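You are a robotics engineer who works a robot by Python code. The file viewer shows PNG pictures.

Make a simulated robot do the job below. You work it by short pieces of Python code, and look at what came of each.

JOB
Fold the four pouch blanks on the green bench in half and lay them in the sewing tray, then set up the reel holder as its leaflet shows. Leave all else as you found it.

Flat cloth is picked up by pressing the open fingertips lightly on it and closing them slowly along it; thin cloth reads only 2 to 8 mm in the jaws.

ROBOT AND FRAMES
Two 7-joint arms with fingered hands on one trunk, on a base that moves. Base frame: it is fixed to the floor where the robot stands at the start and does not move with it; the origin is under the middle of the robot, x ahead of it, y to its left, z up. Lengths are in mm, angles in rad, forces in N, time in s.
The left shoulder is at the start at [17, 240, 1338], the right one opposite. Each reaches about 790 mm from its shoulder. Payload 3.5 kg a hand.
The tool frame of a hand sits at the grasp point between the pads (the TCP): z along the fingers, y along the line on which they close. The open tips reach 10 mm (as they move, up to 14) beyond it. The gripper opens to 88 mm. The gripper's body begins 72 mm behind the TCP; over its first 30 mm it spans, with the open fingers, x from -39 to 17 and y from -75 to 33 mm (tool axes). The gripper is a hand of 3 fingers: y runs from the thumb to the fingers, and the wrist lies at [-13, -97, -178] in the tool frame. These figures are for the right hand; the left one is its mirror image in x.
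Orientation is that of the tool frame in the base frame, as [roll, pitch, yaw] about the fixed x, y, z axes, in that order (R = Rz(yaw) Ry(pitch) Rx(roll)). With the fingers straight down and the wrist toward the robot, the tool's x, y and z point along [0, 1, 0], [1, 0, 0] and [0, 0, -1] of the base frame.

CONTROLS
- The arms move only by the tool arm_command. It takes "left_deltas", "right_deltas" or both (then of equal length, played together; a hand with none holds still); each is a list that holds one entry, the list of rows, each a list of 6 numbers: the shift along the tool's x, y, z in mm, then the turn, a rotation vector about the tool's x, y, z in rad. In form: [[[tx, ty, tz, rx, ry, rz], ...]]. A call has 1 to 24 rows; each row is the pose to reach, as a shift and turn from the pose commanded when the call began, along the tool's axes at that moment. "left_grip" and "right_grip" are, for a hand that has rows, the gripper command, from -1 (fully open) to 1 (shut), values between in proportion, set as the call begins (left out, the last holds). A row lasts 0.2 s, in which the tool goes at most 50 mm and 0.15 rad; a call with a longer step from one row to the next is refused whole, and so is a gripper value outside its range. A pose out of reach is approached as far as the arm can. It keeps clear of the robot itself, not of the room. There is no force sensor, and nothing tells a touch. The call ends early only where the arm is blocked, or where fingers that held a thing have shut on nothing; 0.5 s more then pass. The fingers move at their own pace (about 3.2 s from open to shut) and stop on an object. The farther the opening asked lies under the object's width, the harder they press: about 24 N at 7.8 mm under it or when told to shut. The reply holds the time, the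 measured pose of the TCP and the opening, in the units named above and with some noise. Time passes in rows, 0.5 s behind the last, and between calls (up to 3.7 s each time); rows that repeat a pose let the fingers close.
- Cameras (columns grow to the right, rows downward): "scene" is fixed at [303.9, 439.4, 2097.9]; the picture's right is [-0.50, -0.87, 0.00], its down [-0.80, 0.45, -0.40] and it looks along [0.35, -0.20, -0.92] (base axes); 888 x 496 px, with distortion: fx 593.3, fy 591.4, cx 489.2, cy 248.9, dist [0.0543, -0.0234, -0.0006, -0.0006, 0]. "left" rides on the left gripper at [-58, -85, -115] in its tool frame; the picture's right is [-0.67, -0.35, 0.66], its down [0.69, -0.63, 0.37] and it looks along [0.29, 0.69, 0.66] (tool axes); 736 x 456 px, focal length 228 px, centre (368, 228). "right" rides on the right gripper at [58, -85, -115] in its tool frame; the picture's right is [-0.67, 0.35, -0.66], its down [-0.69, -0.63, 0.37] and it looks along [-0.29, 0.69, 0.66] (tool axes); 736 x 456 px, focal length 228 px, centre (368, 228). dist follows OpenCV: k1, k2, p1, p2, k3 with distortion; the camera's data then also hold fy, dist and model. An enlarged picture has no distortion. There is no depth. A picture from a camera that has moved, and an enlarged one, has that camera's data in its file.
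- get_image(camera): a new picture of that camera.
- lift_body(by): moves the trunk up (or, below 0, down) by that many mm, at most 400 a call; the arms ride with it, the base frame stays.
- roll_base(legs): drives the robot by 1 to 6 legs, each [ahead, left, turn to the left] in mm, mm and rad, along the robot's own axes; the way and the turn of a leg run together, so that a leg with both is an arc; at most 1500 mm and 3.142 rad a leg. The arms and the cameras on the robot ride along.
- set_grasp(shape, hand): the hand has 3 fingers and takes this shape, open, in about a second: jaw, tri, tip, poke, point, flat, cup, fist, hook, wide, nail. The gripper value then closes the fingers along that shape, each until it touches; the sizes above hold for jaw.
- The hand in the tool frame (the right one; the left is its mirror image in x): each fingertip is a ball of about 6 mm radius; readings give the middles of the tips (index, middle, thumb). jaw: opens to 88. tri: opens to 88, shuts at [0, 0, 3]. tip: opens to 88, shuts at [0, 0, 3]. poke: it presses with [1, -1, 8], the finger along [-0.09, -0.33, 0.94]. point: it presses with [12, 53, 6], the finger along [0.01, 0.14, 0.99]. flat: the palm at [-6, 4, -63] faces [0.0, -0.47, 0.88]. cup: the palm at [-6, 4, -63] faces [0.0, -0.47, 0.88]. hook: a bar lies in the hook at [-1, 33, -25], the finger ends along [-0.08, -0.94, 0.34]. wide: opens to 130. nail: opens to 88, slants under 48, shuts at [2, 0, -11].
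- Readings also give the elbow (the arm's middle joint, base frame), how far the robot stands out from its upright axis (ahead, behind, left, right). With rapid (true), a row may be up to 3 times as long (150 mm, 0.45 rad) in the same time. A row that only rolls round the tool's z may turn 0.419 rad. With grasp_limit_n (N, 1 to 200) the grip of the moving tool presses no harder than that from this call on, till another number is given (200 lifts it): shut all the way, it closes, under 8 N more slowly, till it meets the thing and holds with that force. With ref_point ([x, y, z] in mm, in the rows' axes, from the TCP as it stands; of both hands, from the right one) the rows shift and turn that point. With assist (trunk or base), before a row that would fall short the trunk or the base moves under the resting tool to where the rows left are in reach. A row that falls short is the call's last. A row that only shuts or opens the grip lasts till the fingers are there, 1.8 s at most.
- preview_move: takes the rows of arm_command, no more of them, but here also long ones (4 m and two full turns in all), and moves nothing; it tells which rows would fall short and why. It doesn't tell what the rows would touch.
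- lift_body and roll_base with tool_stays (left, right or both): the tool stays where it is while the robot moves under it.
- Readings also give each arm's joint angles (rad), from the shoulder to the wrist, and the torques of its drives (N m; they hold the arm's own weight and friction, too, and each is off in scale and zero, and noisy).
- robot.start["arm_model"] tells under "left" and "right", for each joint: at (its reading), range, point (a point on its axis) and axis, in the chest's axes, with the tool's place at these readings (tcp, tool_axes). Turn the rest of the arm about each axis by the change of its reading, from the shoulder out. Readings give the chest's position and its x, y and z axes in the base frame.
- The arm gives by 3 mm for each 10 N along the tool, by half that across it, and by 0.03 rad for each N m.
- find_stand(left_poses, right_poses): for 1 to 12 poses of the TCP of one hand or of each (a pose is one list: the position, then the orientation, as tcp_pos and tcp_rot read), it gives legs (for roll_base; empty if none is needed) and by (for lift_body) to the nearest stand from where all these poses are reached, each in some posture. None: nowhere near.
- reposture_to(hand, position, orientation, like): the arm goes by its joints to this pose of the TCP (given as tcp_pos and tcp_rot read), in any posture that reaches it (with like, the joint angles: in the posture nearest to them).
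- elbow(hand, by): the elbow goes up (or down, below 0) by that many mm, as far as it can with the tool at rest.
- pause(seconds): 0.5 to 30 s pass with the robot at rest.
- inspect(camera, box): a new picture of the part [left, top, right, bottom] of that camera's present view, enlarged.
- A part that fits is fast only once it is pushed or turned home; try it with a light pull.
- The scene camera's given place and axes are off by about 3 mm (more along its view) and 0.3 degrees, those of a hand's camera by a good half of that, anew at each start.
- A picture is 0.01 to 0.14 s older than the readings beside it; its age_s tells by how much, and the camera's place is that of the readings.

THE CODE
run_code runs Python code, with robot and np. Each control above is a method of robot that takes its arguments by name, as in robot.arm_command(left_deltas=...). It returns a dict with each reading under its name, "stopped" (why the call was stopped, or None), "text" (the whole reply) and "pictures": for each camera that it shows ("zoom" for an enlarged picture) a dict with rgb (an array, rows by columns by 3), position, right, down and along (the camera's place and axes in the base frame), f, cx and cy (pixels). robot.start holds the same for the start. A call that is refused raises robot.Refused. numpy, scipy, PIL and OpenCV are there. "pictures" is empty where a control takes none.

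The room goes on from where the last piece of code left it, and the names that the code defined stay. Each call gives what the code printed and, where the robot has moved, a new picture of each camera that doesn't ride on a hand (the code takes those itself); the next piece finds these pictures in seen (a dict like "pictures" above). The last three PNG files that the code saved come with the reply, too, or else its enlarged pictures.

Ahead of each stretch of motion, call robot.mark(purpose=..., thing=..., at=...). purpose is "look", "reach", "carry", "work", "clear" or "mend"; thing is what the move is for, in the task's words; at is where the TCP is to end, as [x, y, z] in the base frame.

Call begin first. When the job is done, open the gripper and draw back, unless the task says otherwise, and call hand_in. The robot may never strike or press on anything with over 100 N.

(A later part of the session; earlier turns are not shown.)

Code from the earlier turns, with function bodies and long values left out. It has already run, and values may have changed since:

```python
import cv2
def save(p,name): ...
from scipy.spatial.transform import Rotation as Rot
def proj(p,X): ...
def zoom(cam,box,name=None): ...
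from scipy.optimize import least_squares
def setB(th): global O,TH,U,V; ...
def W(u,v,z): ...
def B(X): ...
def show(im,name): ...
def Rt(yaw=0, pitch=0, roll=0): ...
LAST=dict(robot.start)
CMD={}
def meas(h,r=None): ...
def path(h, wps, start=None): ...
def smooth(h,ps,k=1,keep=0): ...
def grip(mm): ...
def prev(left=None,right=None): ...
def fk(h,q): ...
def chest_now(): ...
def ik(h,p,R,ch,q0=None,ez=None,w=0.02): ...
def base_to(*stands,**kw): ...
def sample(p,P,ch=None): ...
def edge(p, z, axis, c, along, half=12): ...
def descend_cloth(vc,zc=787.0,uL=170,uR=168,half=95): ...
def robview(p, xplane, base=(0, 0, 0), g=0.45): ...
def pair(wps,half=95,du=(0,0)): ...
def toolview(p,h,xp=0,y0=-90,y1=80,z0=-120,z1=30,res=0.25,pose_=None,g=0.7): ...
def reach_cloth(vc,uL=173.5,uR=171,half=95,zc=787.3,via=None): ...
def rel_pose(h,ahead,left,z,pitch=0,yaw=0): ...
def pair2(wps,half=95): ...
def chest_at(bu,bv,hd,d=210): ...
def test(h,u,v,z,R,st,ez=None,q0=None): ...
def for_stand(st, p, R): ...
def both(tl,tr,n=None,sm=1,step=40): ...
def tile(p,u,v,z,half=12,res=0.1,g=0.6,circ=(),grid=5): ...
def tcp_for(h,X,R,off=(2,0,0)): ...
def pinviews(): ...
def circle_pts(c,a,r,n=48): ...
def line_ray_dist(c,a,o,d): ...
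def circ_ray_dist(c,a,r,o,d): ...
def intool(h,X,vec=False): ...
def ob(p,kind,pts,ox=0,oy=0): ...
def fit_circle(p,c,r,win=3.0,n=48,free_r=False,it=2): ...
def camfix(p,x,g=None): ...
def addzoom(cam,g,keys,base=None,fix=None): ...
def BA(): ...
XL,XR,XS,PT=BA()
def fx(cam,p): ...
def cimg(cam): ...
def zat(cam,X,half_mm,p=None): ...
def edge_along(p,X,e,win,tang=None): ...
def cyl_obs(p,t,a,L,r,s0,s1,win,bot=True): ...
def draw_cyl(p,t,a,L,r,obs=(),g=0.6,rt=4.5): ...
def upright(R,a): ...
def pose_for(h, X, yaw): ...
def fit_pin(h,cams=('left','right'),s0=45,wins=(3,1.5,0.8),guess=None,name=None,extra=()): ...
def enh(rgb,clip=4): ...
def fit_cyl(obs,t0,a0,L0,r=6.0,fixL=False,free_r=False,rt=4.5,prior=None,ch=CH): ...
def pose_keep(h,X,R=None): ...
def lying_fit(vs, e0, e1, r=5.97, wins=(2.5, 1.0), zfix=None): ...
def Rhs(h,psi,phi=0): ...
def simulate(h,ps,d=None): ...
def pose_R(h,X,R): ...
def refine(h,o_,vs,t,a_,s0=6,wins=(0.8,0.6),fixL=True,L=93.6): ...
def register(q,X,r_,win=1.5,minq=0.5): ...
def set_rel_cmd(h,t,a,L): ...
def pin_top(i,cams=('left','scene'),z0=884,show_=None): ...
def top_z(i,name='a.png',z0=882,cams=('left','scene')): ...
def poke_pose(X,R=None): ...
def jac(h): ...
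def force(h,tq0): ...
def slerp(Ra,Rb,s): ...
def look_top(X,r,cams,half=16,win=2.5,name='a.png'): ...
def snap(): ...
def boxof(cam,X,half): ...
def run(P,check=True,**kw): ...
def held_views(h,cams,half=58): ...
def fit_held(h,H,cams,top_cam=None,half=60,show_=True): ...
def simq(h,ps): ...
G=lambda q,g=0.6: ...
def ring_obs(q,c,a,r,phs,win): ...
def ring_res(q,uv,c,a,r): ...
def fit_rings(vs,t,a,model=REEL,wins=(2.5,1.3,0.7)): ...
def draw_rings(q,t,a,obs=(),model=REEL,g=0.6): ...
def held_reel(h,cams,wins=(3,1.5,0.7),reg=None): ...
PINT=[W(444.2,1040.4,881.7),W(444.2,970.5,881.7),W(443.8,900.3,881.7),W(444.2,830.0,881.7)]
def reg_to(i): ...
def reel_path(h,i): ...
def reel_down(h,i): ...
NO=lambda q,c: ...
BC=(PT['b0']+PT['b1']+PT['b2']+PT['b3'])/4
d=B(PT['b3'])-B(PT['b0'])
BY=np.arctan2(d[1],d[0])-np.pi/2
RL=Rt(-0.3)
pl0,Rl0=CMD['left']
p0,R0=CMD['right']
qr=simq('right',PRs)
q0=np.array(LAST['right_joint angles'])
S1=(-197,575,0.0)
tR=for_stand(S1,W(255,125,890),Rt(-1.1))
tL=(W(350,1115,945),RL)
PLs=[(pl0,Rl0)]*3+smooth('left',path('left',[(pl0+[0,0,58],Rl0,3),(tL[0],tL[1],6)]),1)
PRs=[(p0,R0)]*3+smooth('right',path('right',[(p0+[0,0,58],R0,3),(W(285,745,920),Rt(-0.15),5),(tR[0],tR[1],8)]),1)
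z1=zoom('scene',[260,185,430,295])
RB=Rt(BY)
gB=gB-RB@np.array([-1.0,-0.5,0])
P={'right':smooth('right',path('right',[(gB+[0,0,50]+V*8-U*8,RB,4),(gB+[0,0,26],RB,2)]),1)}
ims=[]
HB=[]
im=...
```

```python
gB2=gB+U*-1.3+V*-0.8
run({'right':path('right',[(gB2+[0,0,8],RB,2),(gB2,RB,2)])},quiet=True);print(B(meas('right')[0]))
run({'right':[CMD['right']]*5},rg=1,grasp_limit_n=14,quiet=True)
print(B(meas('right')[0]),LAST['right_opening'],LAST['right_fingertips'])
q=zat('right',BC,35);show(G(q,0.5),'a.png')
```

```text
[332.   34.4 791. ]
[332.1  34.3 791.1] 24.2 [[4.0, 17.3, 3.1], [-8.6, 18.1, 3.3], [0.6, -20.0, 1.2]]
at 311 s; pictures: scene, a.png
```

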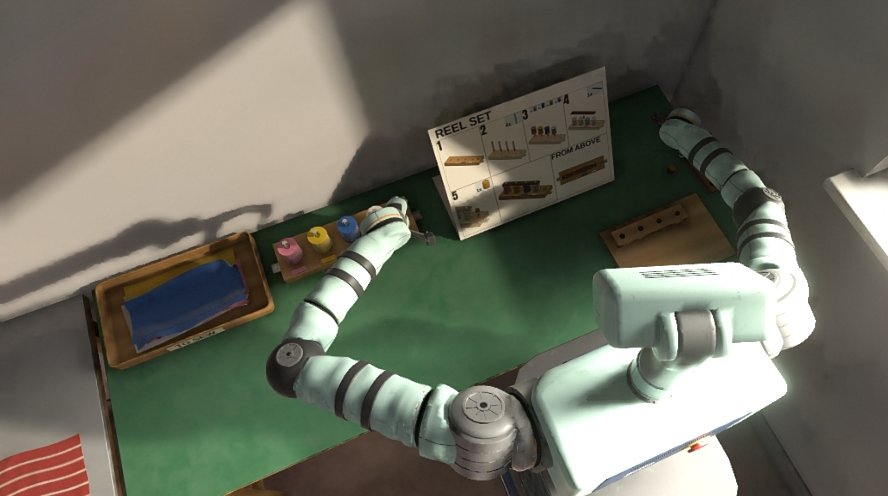

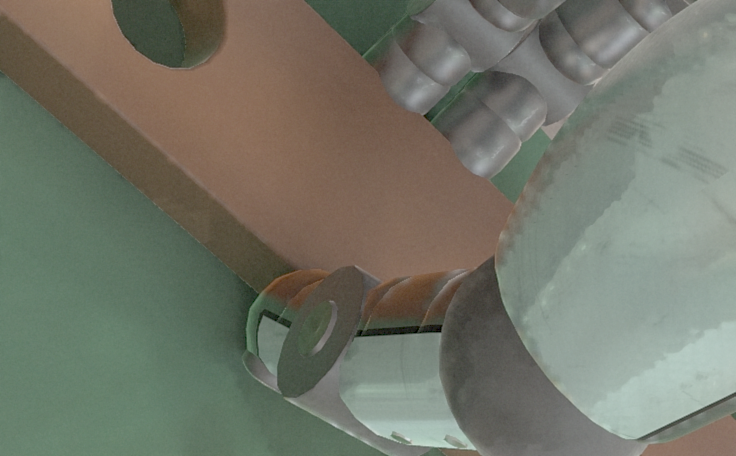

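```python
BARH=np.array([-105.,-35,35,105])
def bar_fit(h,views,c,R,wins=(2.5,1.2,0.7),prior=1.0):
    # c: centre of the bar's top face, R: columns = long axis, across, down; views: list of (picture, hole indices)
    for win in wins:
        obs=[]
        for q,idx in views:
            for i in idx:
                obs+=[(q,uv,i) for uv in ring_obs(q,c+R[:,0]*BARH[i],R[:,2],7.3,np.linspace(-np.pi,np.pi,28,endpoint=False),win)]
        def un(x): return c+x[:3],Rot.from_rotvec(x[3:]).as_matrix()@R
        def res(x):
            cc,RR=un(x);return [ring_res(q,uv,cc+RR[:,0]*BARH[i],RR[:,2],7.3) for q,uv,i in obs]+[prior*3*(x[3:]@R[:,0])]+list(0.02*x[:3])
        s=least_squares(res,np.zeros(6),loss='soft_l1',f_scale=0.3,x_scale=[1,1,1,.01,.01,.01]);s=least_squares(res,s.x,loss='cauchy',f_scale=0.2,x_scale=[1,1,1,.01,.01,.01])
        c,R=un(s.x)
    return c,R,float(np.median(abs(s.fun))),obs
def bar_views(c,R,spec,half=14):
    out=[]
    for cam,idx in spec:
        p=cimg(cam)
        for i in idx:
            try: out.append((zat(cam,c+R[:,0]*BARH[i],half,p),[i]))
            except Exception as e: print(cam,i,'no view')
    return out
def bar_show(views,c,R,obs,name='a.png',cols=4):
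    ims=[]
    for q,idx in views:
        im=np.ascontiguousarray(G(q,0.55))
        for i in idx: cv2.polylines(im,[np.round(proj(q,circle_pts(c+R[:,0]*BARH[i],R[:,2],7.3))*16).astype(np.int32)],True,(255,0,0),2,cv2.LINE_AA,4)
        for o in obs:
            if o[0] is q: cv2.circle(im,(int(round(o[1][0])),int(round(o[1][1]))),4,(0,255,255),-1)
        ims.append(cv2.resize(im,(368,228),interpolation=cv2.INTER_AREA))
    while len(ims)%cols: ims.append(np.zeros_like(ims[0]))
    show(np.vstack([np.hstack(ims[k:k+cols]) for k in range(0,len(ims),cols)]),name)
def bar_now(spec,wins=(2.5,1.2,0.7),name='a.png'):
    p,Rh=meas('right');c=p+Rh@GB['c'];R=Rh@GB['R']
    views=bar_views(c,R,spec);c,R,e,obs=bar_fit('right',views,c,R,wins)
    GB['c']=Rh.T@(c-p);GB['R']=Rh.T@R
    print('bar',B(c),'in tool',GB['c'].round(2).tolist(),'rot mrad',np.round(1000*Rot.from_matrix(GB['R']).as_rotvec()),'res',round(e,2))
    bar_show(views,c,R,obs,name);return c,R
GB=dict(c=np.array([-0.5,-1.0,0.9]),R=np.eye(3))
bar_now([('right',[0,2,3])],name='b.png')
p0,R0=CMD['right']
robot.mark(purpose='carry',thing='bar',at=[float(x) for x in W(443,935,900)])
run({'right':path('right',[(p0+[0,0,24],R0,3)])},quiet=True)
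print(B(meas('right')[0]),LAST['right_opening'],LAST['right_fingertips'])
bar_now([('right',[0,2,3])],wins=(4,2,1.2,0.7));save(cimg('right'),'c.png')
```

```text
bar [331.6  35.4 790.5] in tool [-0.46, -1.14, 0.59] rot mrad [-14.  -0.   7.] res 0.06
[332.1  34.1 814.8] 23.9 [[4.0, 17.3, 3.1], [-9.0, 16.9, 2.5], [0.6, -20.0, 1.2]]
bar [331.4  35.2 814.1] in tool [-0.54, -1.2, 0.7] rot mrad [ -7. -21.   9.] res 0.06
at 312 s; pictures: scene, b.png, a.png, c.png
```

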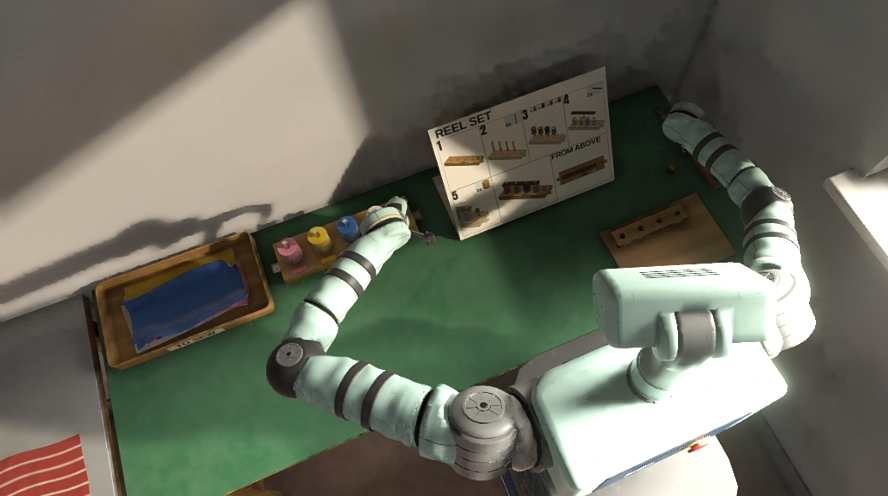

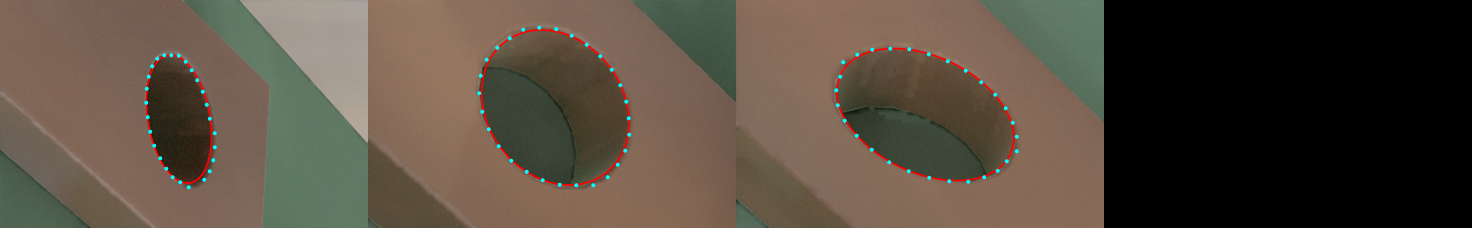

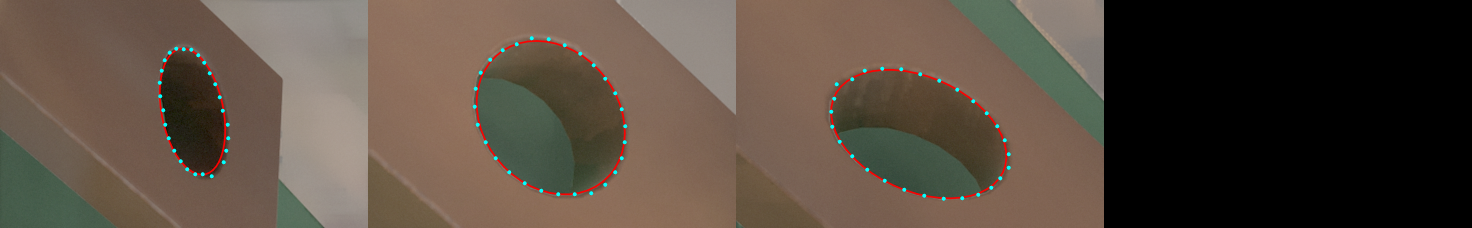

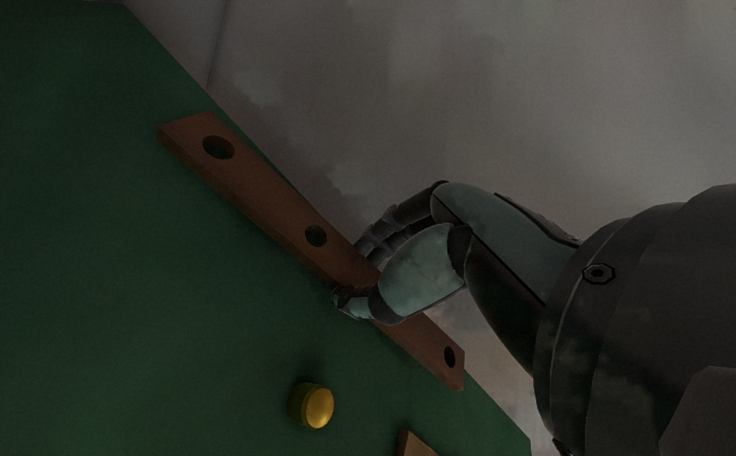

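```python
p0,R0=CMD['right']
ps=smooth('right',path('right',[(W(290,75,860),Rt(-1.25),3),(W(230,170,890),Rt(-0.7),5),(W(240,340,905),Rt(-0.15),6)]),2)
def leaf_clear(X):
    b=B(X);uL=337+(b[2]-780)*103/280;du=max(0,uL-b[0]);dv=max(0,250-b[1],b[1]-665);return np.hypot(du*0.94,dv)
for p,R in ps:
    pts=[p+R@[sx*125,sy*15,10] for sx in(-1,0,1) for sy in(-1,1)]+[p+R@[10,55,-50],p+R@[58,-85,-115]]
    print(B(p).round(),'ends',B(p+R@[125,0,0]).round()[:2],B(p+R@[-125,0,0]).round()[:2],'leaflet',round(min(leaf_clear(x) for x in pts)))
simulate('right',ps);prev(right=ps);PS=ps
```

```text
[318.  48. 830.] ends [442.  66.] [195.  29.] leaflet 114
[304.  62. 844.] ends [426.  91.] [183.  32.] leaflet 109
[291.  77. 857.] ends [409. 118.] [173.  36.] leaflet 112
[278.  94. 865.] ends [392. 147.] [165.  42.] leaflet 90
[266. 113. 872.] ends [373. 177.] [159.  49.] leaflet 60
[254. 132. 878.] ends [353. 208.] [155.  56.] leaflet 38
[243. 152. 884.] ends [333. 238.] [152.  65.] leaflet 35
[235. 174. 889.] ends [316. 269.] [154.  78.] leaflet 43
[233. 199. 892.] ends [304. 301.] [161.  96.] leaflet 55
[233. 227. 895.] ends [295. 335.] [172. 118.] leaflet 63
[235. 255. 898.] ends [287. 369.] [183. 141.] leaflet 72
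[237. 283. 900.] ends [278. 401.] [196. 165.] leaflet 81
[238. 312. 902.] ends [268. 433.] [208. 190.] leaflet 90
[240. 340. 905.] ends [259. 464.] [221. 216.] leaflet 99
err 0.0 [0.66, 0.92, -0.61, 1.15, 0.98, -1.73, 2.22] [  12.  120. 1071.]
err 0.0 [0.53, 1.05, -0.58, 1.5, 1.05, -1.8, 2.23] [ -26.   89. 1081.]
err 0.0 [0.44, 1.14, -0.57, 1.75, 1.05, -1.77, 2.18] [ -53.   70. 1094.]
err 0.0 [0.37, 1.21, -0.58, 1.96, 1.03, -1.71, 2.09] [ -71.   58. 1106.]
err 0.0 [0.38, 1.21, -0.6, 2.09, 1.0, -1.69, 2.0] [ -71.   59. 1106.]
err 0.0 [0.45, 1.14, -0.66, 2.15, 0.98, -1.71, 1.92] [ -52.   72. 1091.]
err 0.0 [0.53, 1.04, -0.73, 2.17, 0.98, -1.73, 1.82] [ -28.   90. 1076.]
err 0.0 [0.57, 0.99, -0.76, 2.18, 0.98, -1.74, 1.77] [ -15.  102. 1070.]
every row is in reach
right fingertips at the last pose, as now bent (base frame): [[743.0, -101.0, 902.0], [740.0, -114.0, 902.0], [706.0, -96.0, 903.0]]
at 312 s; pictures: scene
```

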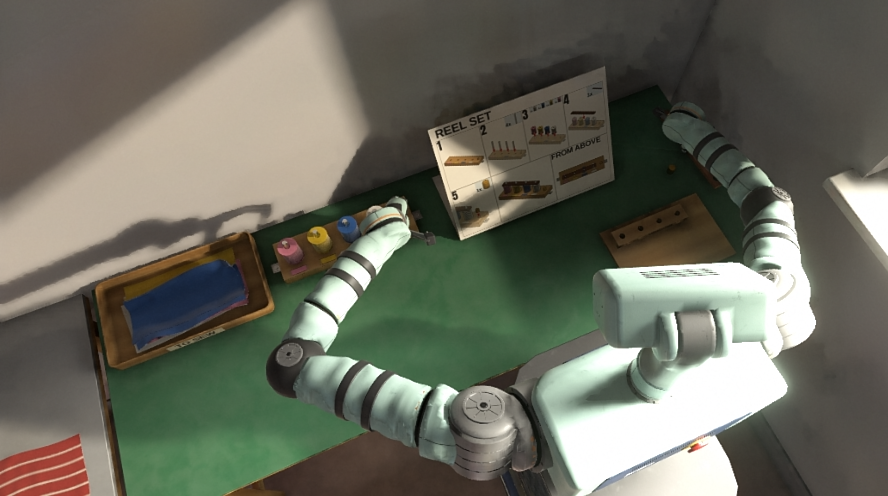

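```python
run({'right':PS},quiet=True)
print(LAST['right_opening'],LAST['right_fingertips'],LAST['stopped'])
c,R=bar_now([('right',[0,2,3])],wins=(4,2,1.2,0.7))
S2=(-197,915,0.05)
if not LAST['stopped'] and LAST['right_opening']>20 and abs(R[2,0])<0.08:
    base_to(S2)
    c,R=bar_now([('right',[0,2,3])],wins=(4,2,1.2,0.7))
    for i in range(4): o_,_=look_top(PINT[i],4.5,('scene','left'),name=None)
save(cimg('right'),'b.png');save(cimg('left'),'c.png')
```

```text
23.9 [[4.0, 17.3, 3.1], [-9.0, 16.9, 2.5], [0.6, -20.0, 1.2]] None
bar [238.2 340.  904.6] in tool [-0.55, -1.26, 0.51] rot mrad [-17. -18.   5.] res 0.11
left B [ 339.3 1163.   944.2] err [0. 0. 0.] rot err [0. 0. 0.] open 57.5 elbow [  39. 1388. 1185.] q [1.13, 1.13, -1.21, 1.78, 1.24, -1.01, 1.06]
right B [253.6 713.9 905.3] err [0. 0. 0.] rot err [0. 0. 0.] open 23.9 elbow [   9.  462. 1071.] q [0.58, 0.99, -0.76, 2.18, 0.99, -1.74, 1.77]
t 318.7 base [-196.4  921.8] 0.044 chest [-199.6  920.2 1214. ] bow 0.076 out [610.0, 260.0, 530.0, 540.0] travel [-290.0, 165.0] stopped None
bar [252.3 713.8 904.8] in tool [-0.19, -1.23, 0.49] rot mrad [-37. -24.  10.] res 0.1
scene q 1.0 off [0.1 0.1] | left q 0.92 off [-0.9 -0.6] | 
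scene q 1.0 off [-0.1  0.1] | left q 0.9 off [-1.  -0.6] | 
scene q 1.0 off [-0.1  0.1] | left q 0.88 off [-1.1 -0.6] | 
scene q 0.79 off [-2.3 -0.1] | left no view
at 319 s; pictures: scene, a.png, b.png, c.png
```

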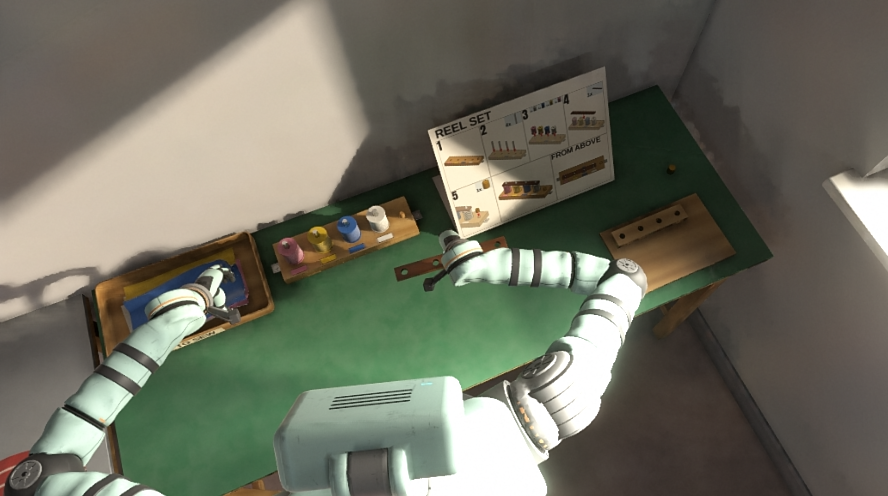

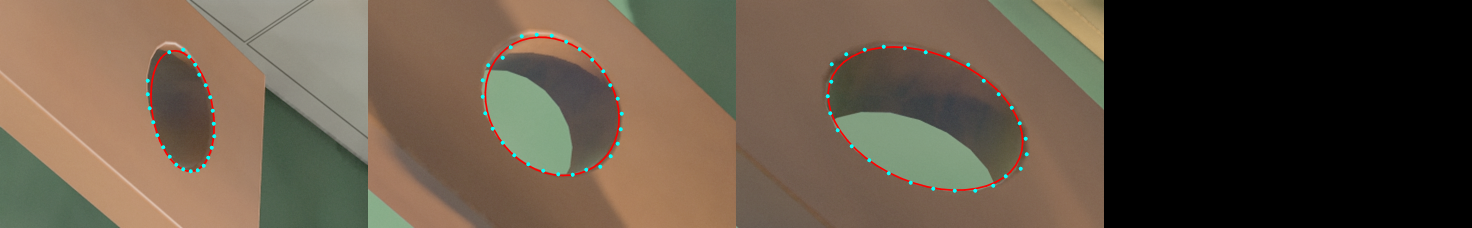

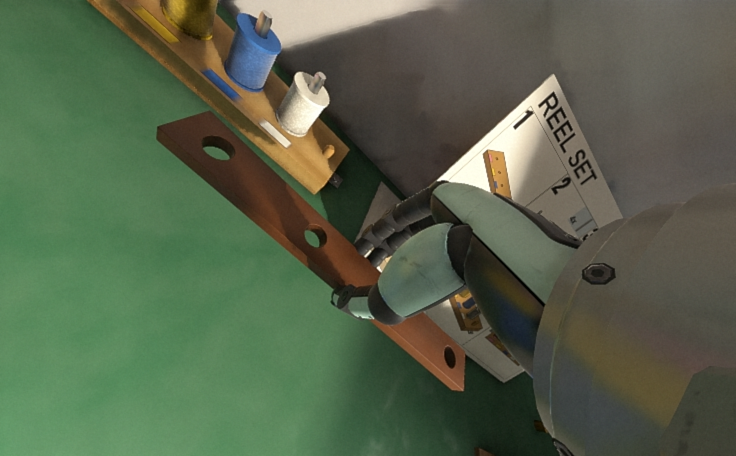

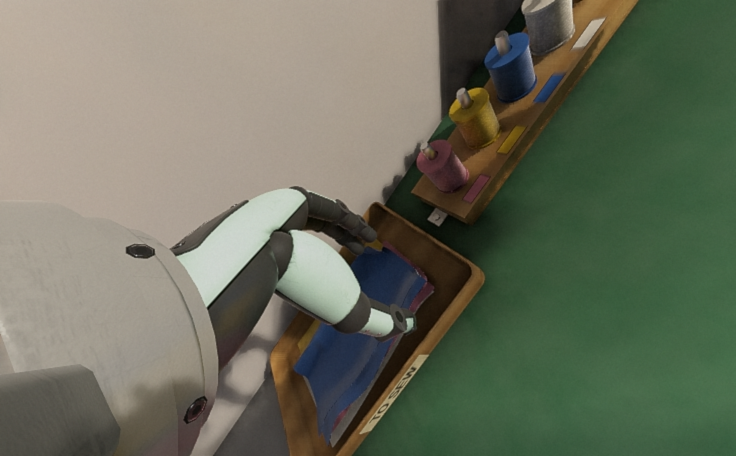

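```python
ims=[]
for i in(2,3):
    o_,im=look_top(PINT[i],4.5,('scene','right'),name=None,win=3.5);ims.append(im)
show(cv2.resize(np.vstack(ims),None,fx=1.5,fy=1.5),'a.png')
q=zat('scene',PINT[3]+[0,0,-25],40);show(G(q,1.2),'b.png')
q=zat('right',PINT[3]+[0,0,-25],45);show(G(q,1.2),'c.png')
Xw=W(442.5,830.2,862);look_top(Xw,22,('scene','right'),half=30,name=None);None
```

```text
scene q 1.0 off [-0.1  0.1] | right q 0.96 off [ 0.2 -0.4] | 
scene q 0.73 off [-2.3 -0.2] | right q 0.92 off [-1.5 -0.7] | 
scene q 0.92 off [-0.1  0.1] | right q 0.88 off [ 0.2 -0.6] |
at 319 s; pictures: a.png, b.png, c.png
```

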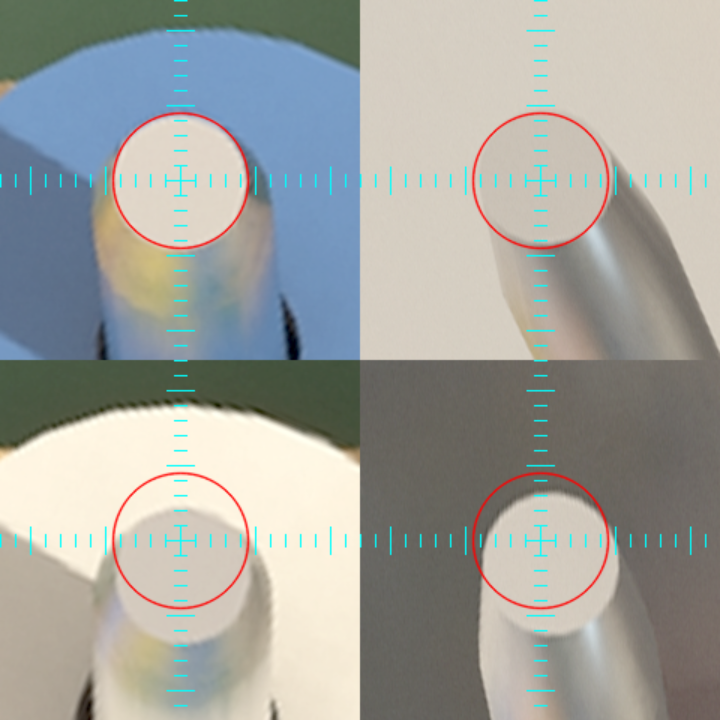

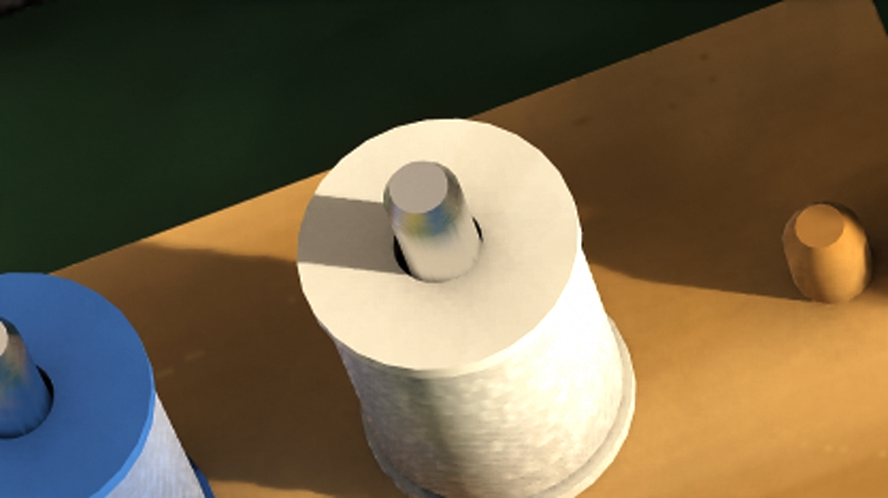

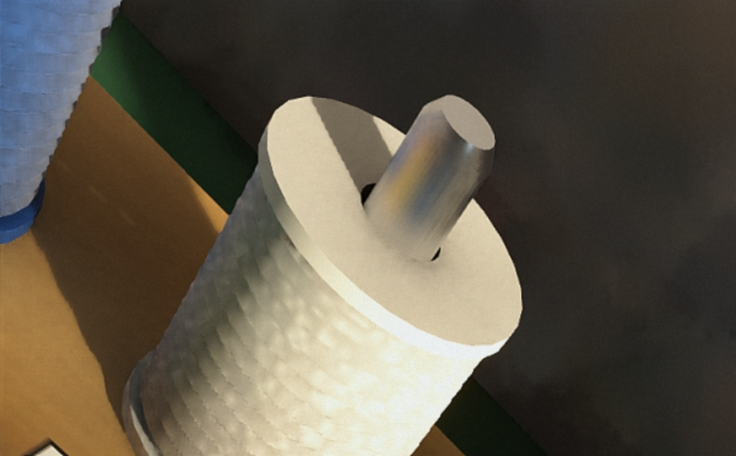

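```python
PINT=[W(444.3,1040.5,881.7),W(444.1,970.6,881.7),W(443.7,900.4,881.7),W(441.8,829.9,881.7)]
GB['R']=Rot.from_rotvec([-0.008,-0.022,0.008]).as_matrix();GB['c']=np.array([-0.4,-1.2,0.6])
Rbar=Rt(-0.0114);Cbar=W(443.5,935.35,0)
def bar_pose(ztop,C=None,Rb=None,G_=None):
    G_=G_ or GB;Rh=(Rbar if Rb is None else Rb)@G_['R'].T;c=(Cbar if C is None else C)+[0,0,ztop];return c-Rh@G_['c'],Rh
pH,RH=bar_pose(901)
ps=smooth('right',path('right',[(W(310,860,910),RH,5),(pH+[0,0,7]-U*25-V*8,RH,4),(pH,RH,3)]),2)
for p,R in ps:
    pts=[p+R@[sx*125,sy*15,10] for sx in(-1,0,1) for sy in(-1,1)]+[p+R@[10,55,-50],p+R@[58,-85,-115]]
    print(B(p).round(),'leaflet',round(min(leaf_clear(x) for x in pts)),end='; ')
print()
robot.mark(purpose='carry',thing='bar over the pins',at=[float(x) for x in pH])
run({'right':ps})
save(cimg('right'),'b.png');save(cimg('left'),'c.png')
c,R=bar_now([('right',[0,2,3])],wins=(2,1.2,0.7))
```

```text
[265. 743. 906.] leaflet 103; [276. 772. 907.] leaflet 91; [287. 802. 908.] leaflet 79; [300. 830. 909.] leaflet 76; [316. 855. 910.] leaflet 81; [338. 876. 910.] leaflet 90; [365. 894. 909.] leaflet 104; [391. 910. 909.] leaflet 120; [413. 922. 908.] leaflet 133; [427. 930. 906.] leaflet 140; [436. 933. 904.] leaflet 143; [445. 936. 902.] leaflet 146; 
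left B [ 339.3 1162.8  944.4] err [ 0.  -0.2  0.2] rot err [0. 0. 0.] open 57.5 elbow [  39. 1388. 1186.] q [1.13, 1.13, -1.21, 1.78, 1.24, -1.01, 1.07]
right B [444.7 936.1 902.5] err [0.  0.4 0.9] rot err [-3. -1. -4.] open 24.2 elbow [ 141.  717. 1101.] q [1.2, 0.21, -0.92, 0.93, 0.87, -1.37, 1.38]
t 321.5 base [-196.4  921.6] 0.044 chest [-198.8  920.3 1214.3] bow 0.077 out [690.0, 260.0, 530.0, 300.0] travel [-290.0, 165.0] stopped None
bar [443.2 936.5 902.2] in tool [0.31, -1.5, 0.36] rot mrad [-32.  -9.  -8.] res 0.08
at 321 s; pictures: scene, b.png, c.png, a.png
```

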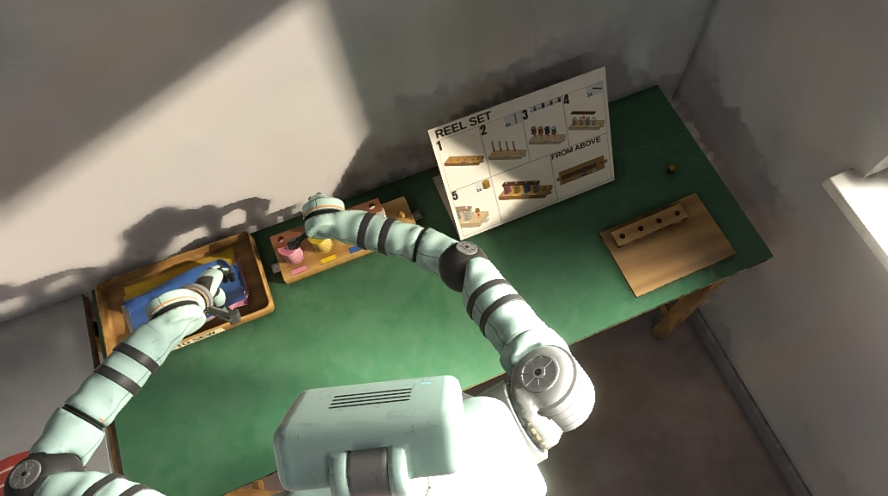

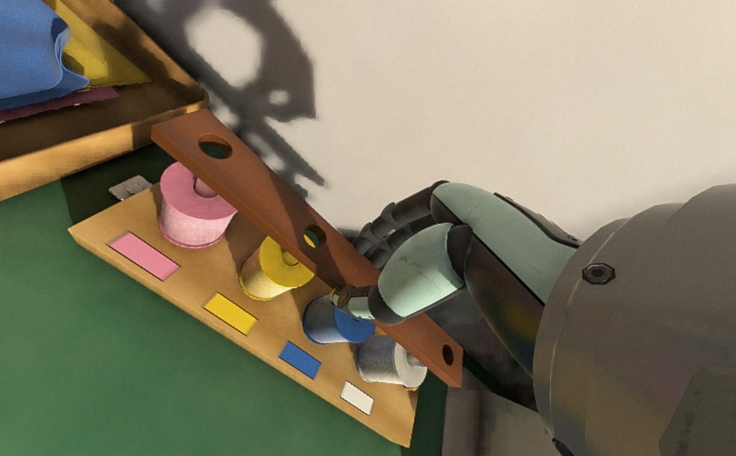

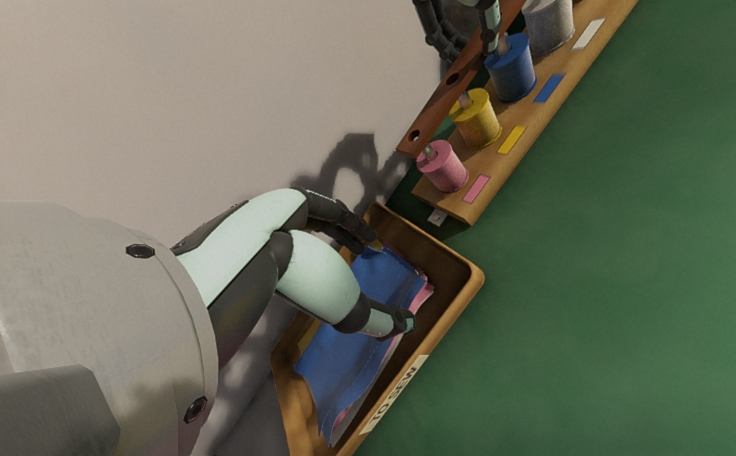

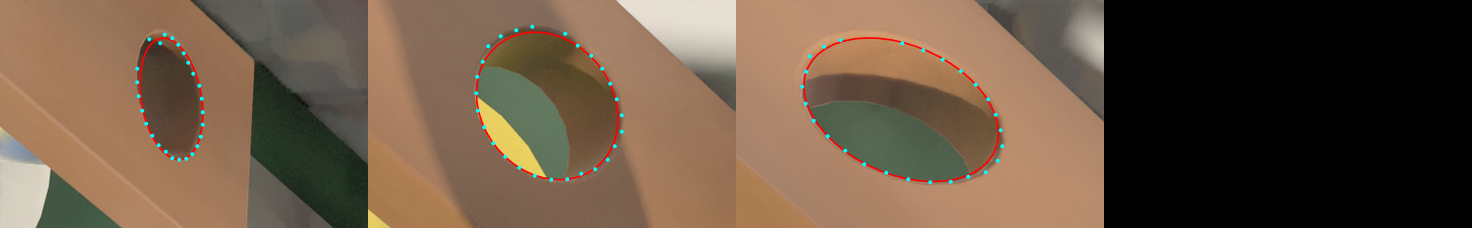

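```python
oP,im1=look_top(W(442.9,1040,862),22,('left','right','scene'),half=28,name=None,win=2)
oY,im2=look_top(W(443.9,970,862),22,('left','right'),half=28,name=None,win=2)
o1_,_=look_top(PINT[0],4.5,('left',),name=None)
show(np.hstack([im1,im2]),'b.png')
bL=U*-1.0+V*-0.65
bR=(oP['right']-(oP['left']-bL));print('right bias',B(PINT[0]+bR)-B(PINT[0]))
def shifted(views,cams,bias):
    for (q,_),c_ in zip(views,cams): q['position']=q['position']-bias[c_]
    return views
spec=[('right',[0,2,3]),('left',[2,3]),('scene',[0,3])]
views=bar_views(c,R,spec);cams=[c_ for c_,idx in spec for i in idx];print(len(views),len(cams))
views=shifted(views,cams,dict(right=bR,left=bL,scene=0))
c2,R2,e,obs=bar_fit('right',views,c,R)
bar_show(views,c2,R2,obs)
print(B(c2),e,'rot',np.round(1000*Rot.from_matrix(Rbar.T@R2).as_rotvec()))
for i in range(4): print(i,B(c2+R2[:,0]*BARH[3-i])-B(PINT[i]))
```

```text
left q 0.81 off [-0.9 -0.3] | right q 0.5 off [ 0.1 -0.8] | scene q 0.62 off [0.3 0.1] | 
left q 0.73 off [-1.2 -0.1] | right q 0.56 off [-0.2 -0.6] | 
left q 0.5 off [-1.1 -0.5] | 
right bias [-0.1 -1.1  0. ]
7 7
[443.9 937.4 901.5] 0.13370331808049904 rot [-20.  11. -13.]
0 [-0.6  1.9 21. ]
1 [-0.3  1.8 20.2]
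2 [ 0.2  2.  19.5]
3 [ 2.2  2.5 18.7]
at 321 s; pictures: b.png, a.png
```

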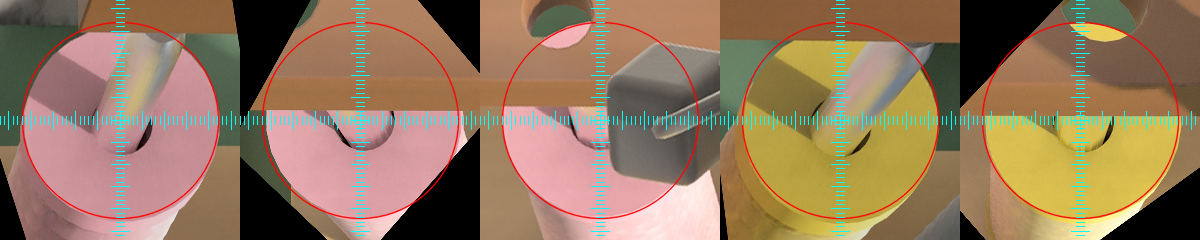

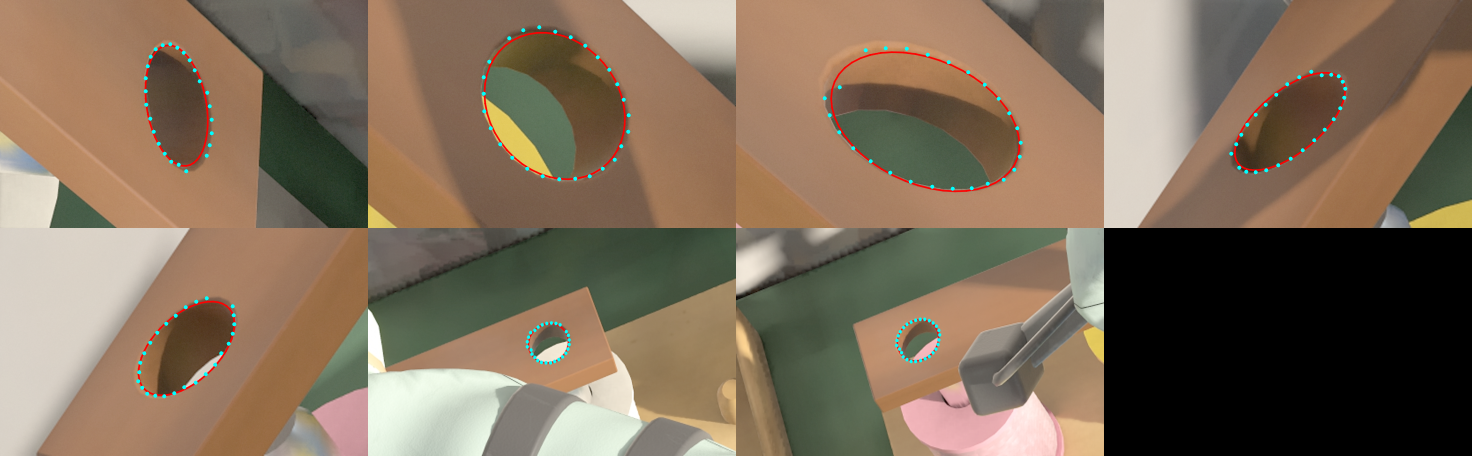

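```python
def rel_cmd_bar(c,R):
    p,Rh=CMD['right'];return dict(c=Rh.T@(c-p),R=Rh.T@R)
def halfroll(R):
    rv=Rot.from_matrix(Rbar.T@R).as_rotvec();rv[0]*=0.6;return Rbar@Rot.from_rotvec(rv).as_matrix()
GC=rel_cmd_bar(c2,halfroll(R2))
p1,R1=bar_pose(894.5,G_=GC)
run({'right':path('right',[(p1,R1,3)])},quiet=True);print(B(meas('right')[0])-B(p1))
def bar_all(c,R,spec=spec):
    views=bar_views(c,R,spec);cams=[c_ for c_,idx in spec for i in idx]
    views=shifted(views,cams,dict(right=bR,left=bL,scene=0))
    c2,R2,e,obs=bar_fit('right',views,c,R);bar_show(views,c2,R2,obs)
    print(B(c2),round(e,2),'rot',np.round(1000*Rot.from_matrix(Rbar.T@R2).as_rotvec()))
    print([np.round(B(c2+R2[:,0]*BARH[3-i])-B(PINT[i]),1).tolist() for i in range(4)])
    return c2,R2
c2,R2=bar_all(Cbar+[0,0,894.5],Rbar)
q=zat('left',W(443,1000,885),60);show(G(q),'b.png');q=zat('right',W(443,840,885),40);show(G(q),'c.png')
```

```text
[0.4 0.2 0.1]
[444.  935.2 893.6] 0.12 rot [-4.  4. -3.]
[[0.6, -0.3, 12.3], [0.2, -0.4, 12.1], [-0.0, -0.2, 11.8], [1.3, 0.3, 11.6]]
at 323 s; pictures: scene, a.png, b.png, c.png
```

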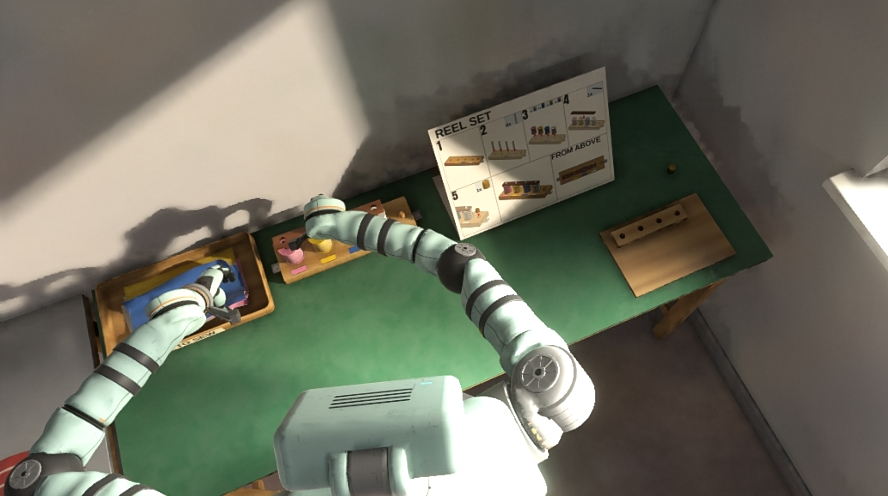

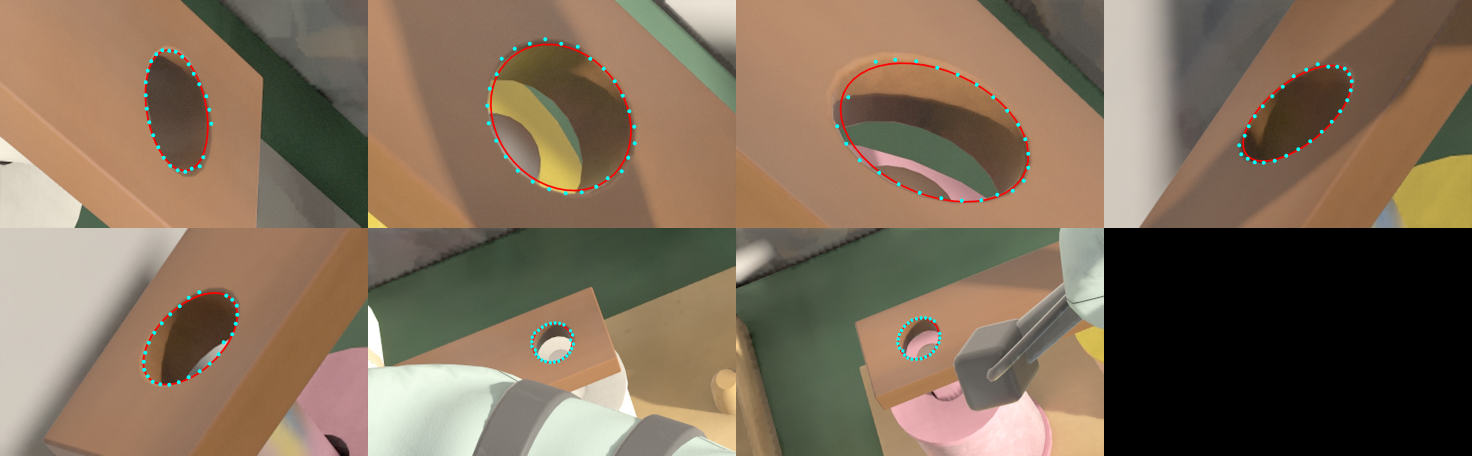

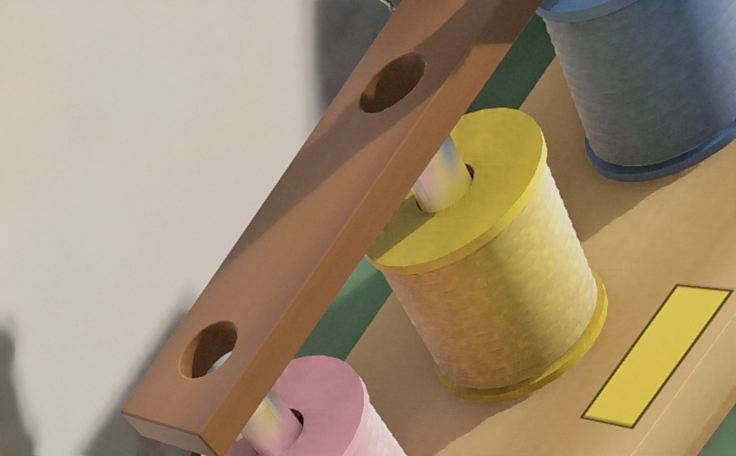

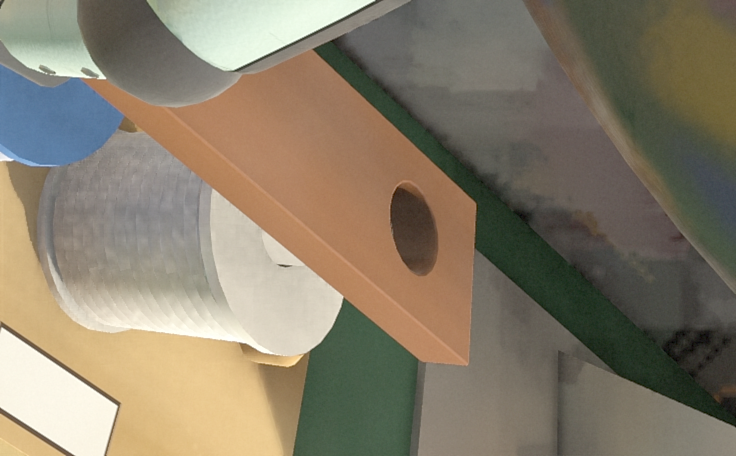

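```python
p0,R0=CMD['right']
pe=p0-U*0.7+[0,0,-21.8]
robot.mark(purpose='carry',thing='bar onto the reels',at=[float(x) for x in pe])
run({'right':path('right',[(p0-U*0.6+[0,0,-7],R0,3),(pe,R0,4)])})
print(LAST['right_fingertips'])
q=zat('left',W(443,1000,865),65);show(G(q),'a.png');q=zat('right',W(443,840,865),45);show(G(q),'b.png');save(cimg('right'),'c.png')
```

```text
left B [ 339.2 1162.7  944.4] err [-0.1 -0.3  0.2] rot err [0. 0. 0.] open 57.5 elbow [  39. 1388. 1186.] q [1.13, 1.13, -1.21, 1.78, 1.24, -1.01, 1.07]
right B [443.3 934.  873.4] err [-0.3  0.4  0.6] rot err [ 1. -1. -0.] open 24.2 elbow [ 136.  726. 1093.] q [1.18, 0.18, -0.94, 0.84, 0.84, -1.29, 1.35]
t 324.6 base [-196.4  921.6] 0.044 chest [-198.8  920.1 1214.3] bow 0.077 out [690.0, 260.0, 530.0, 300.0] travel [-290.0, 165.0] stopped None
[[5.5, 16.6, 2.6], [-11.1, 16.5, 2.1], [0.6, -20.0, 1.2]]
at 325 s; pictures: scene, a.png, b.png, c.png
```

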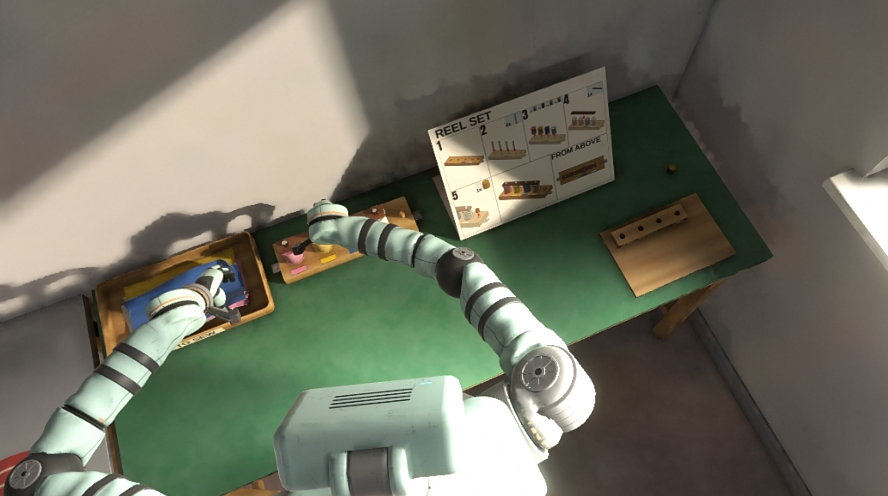

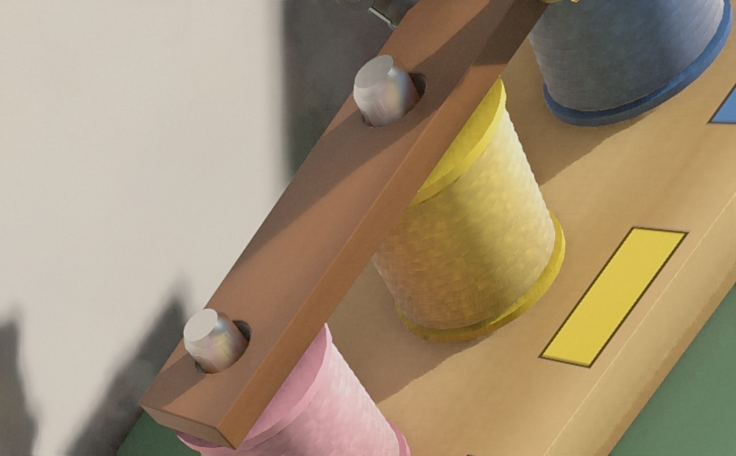

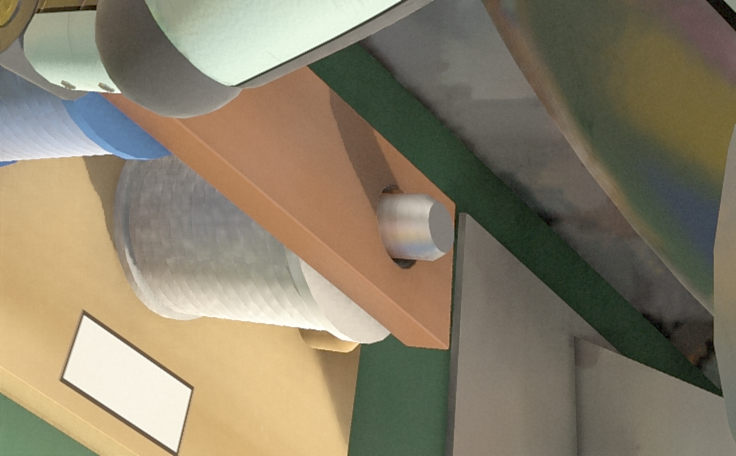

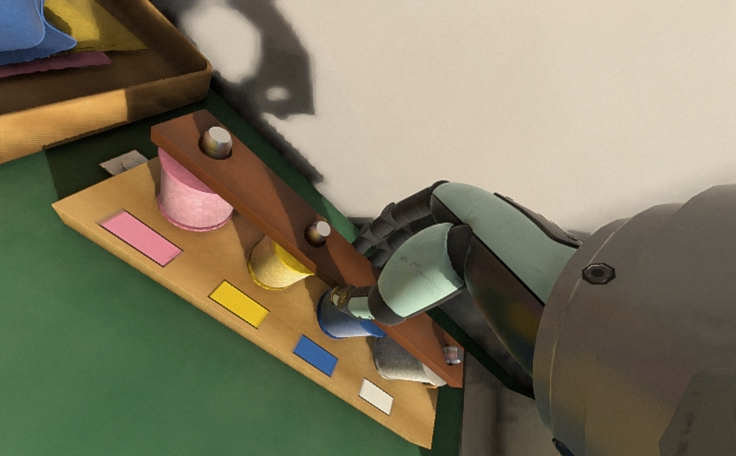

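```python
S3=(-197,765,0.15);RC=Rt(-0.6)
tR=for_stand(S3,PT['cap']+[0,0,50],RC);print(B(tR[0]))
p0,R0=CMD['right']
ps=[(p0,R0)]*2+smooth('right',path('right',[(p0+[0,0,38],R0,2),(W(275,800,915),Rt(-0.1),5),(tR[0],tR[1],14)]),1)
for p,R in ps:
    pts=[p+R@[10,55,-50],p+R@[58,-85,-115],p+R@[5,36,3],p+R@[-13,-97,-178]]
    print(B(p).round(),round(min(leaf_clear(x) for x in pts)),end='; ')
print();simulate('right',ps);prev(right=ps);PS=ps
qr=simq('right',ps)
test('right',304,102,796,RC,(*S3,120),q0=qr);test('right',443,772,820,Rt(0.1),(*S3,120),q0=qr)
q=zat('scene',PT['cap']+[0,0,-8],18);show(G(q,0.6),'a.png')
```

```text
[231.9 208.9 851.2]
[444. 934. 873.] 268; [444. 934. 873.] 268; [444. 934. 892.] 270; [435. 927. 906.] 266; [410. 907. 912.] 246; [376. 880. 912.] 218; [342. 853. 913.] 191; [309. 827. 914.] 168; [283. 796. 914.] 146; [272. 758. 910.] 117; [269. 716. 906.] 87; [266. 673. 901.] 74; [263. 631. 897.] 75; [260. 589. 892.] 77; [257. 547. 888.] 78; [253. 504. 883.] 80; [250. 462. 879.] 82; [247. 420. 874.] 84; [244. 378. 869.] 86; [241. 336. 865.] 87; [238. 293. 860.] 89; [235. 251. 856.] 93; [232. 209. 851.] 111; 
err 0.0 [1.18, 0.17, -0.94, 0.83, 0.83, -1.28, 1.35] [ 139.  729. 1093.]
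err 0.0 [1.17, 0.25, -0.9, 1.02, 0.89, -1.44, 1.42] [ 143.  707. 1095.]
err 0.0 [0.89, 0.53, -0.85, 1.7, 0.96, -1.83, 1.73] [ 103.  601. 1050.]
err 0.0 [0.65, 0.8, -0.77, 2.09, 1.0, -1.93, 1.86] [  39.  509. 1044.]
err 0.0 [0.42, 1.11, -0.61, 2.11, 0.96, -1.61, 1.74] [ -29.  434. 1086.]
err 0.0 [0.19, 1.36, -0.48, 1.97, 0.93, -1.22, 1.59] [ -82.  397. 1140.]
err 0.0 [0.07, 1.47, -0.44, 1.67, 0.99, -0.87, 1.38] [-103.  387. 1171.]
err 0.0 [0.14, 1.42, -0.48, 1.2, 1.28, -0.66, 0.92] [ -93.  391. 1157.]
err 0.0 [0.21, 1.35, -0.46, 0.97, 1.43, -0.67, 0.66] [ -79.  398. 1138.]
every row is in reach
right fingertips at the last pose, as now bent (base frame): [[719.0, -240.0, 848.0], [707.0, -251.0, 848.0], [690.0, -217.0, 849.0]]
right (304, 102, 796) (-197, 765, 0.15, 120) err 0.0 q [0.31, 1.18, -0.48, 0.74, 1.43, -0.59, 0.46] elbow [  -5.  281. 1097.]
right (443, 772, 820) (-197, 765, 0.15, 120) err 0.0 q [0.99, 0.28, -0.83, 0.92, 0.68, -1.17, 1.21] elbow [ 139.  560. 1050.]
at 325 s; pictures: scene, a.png
```

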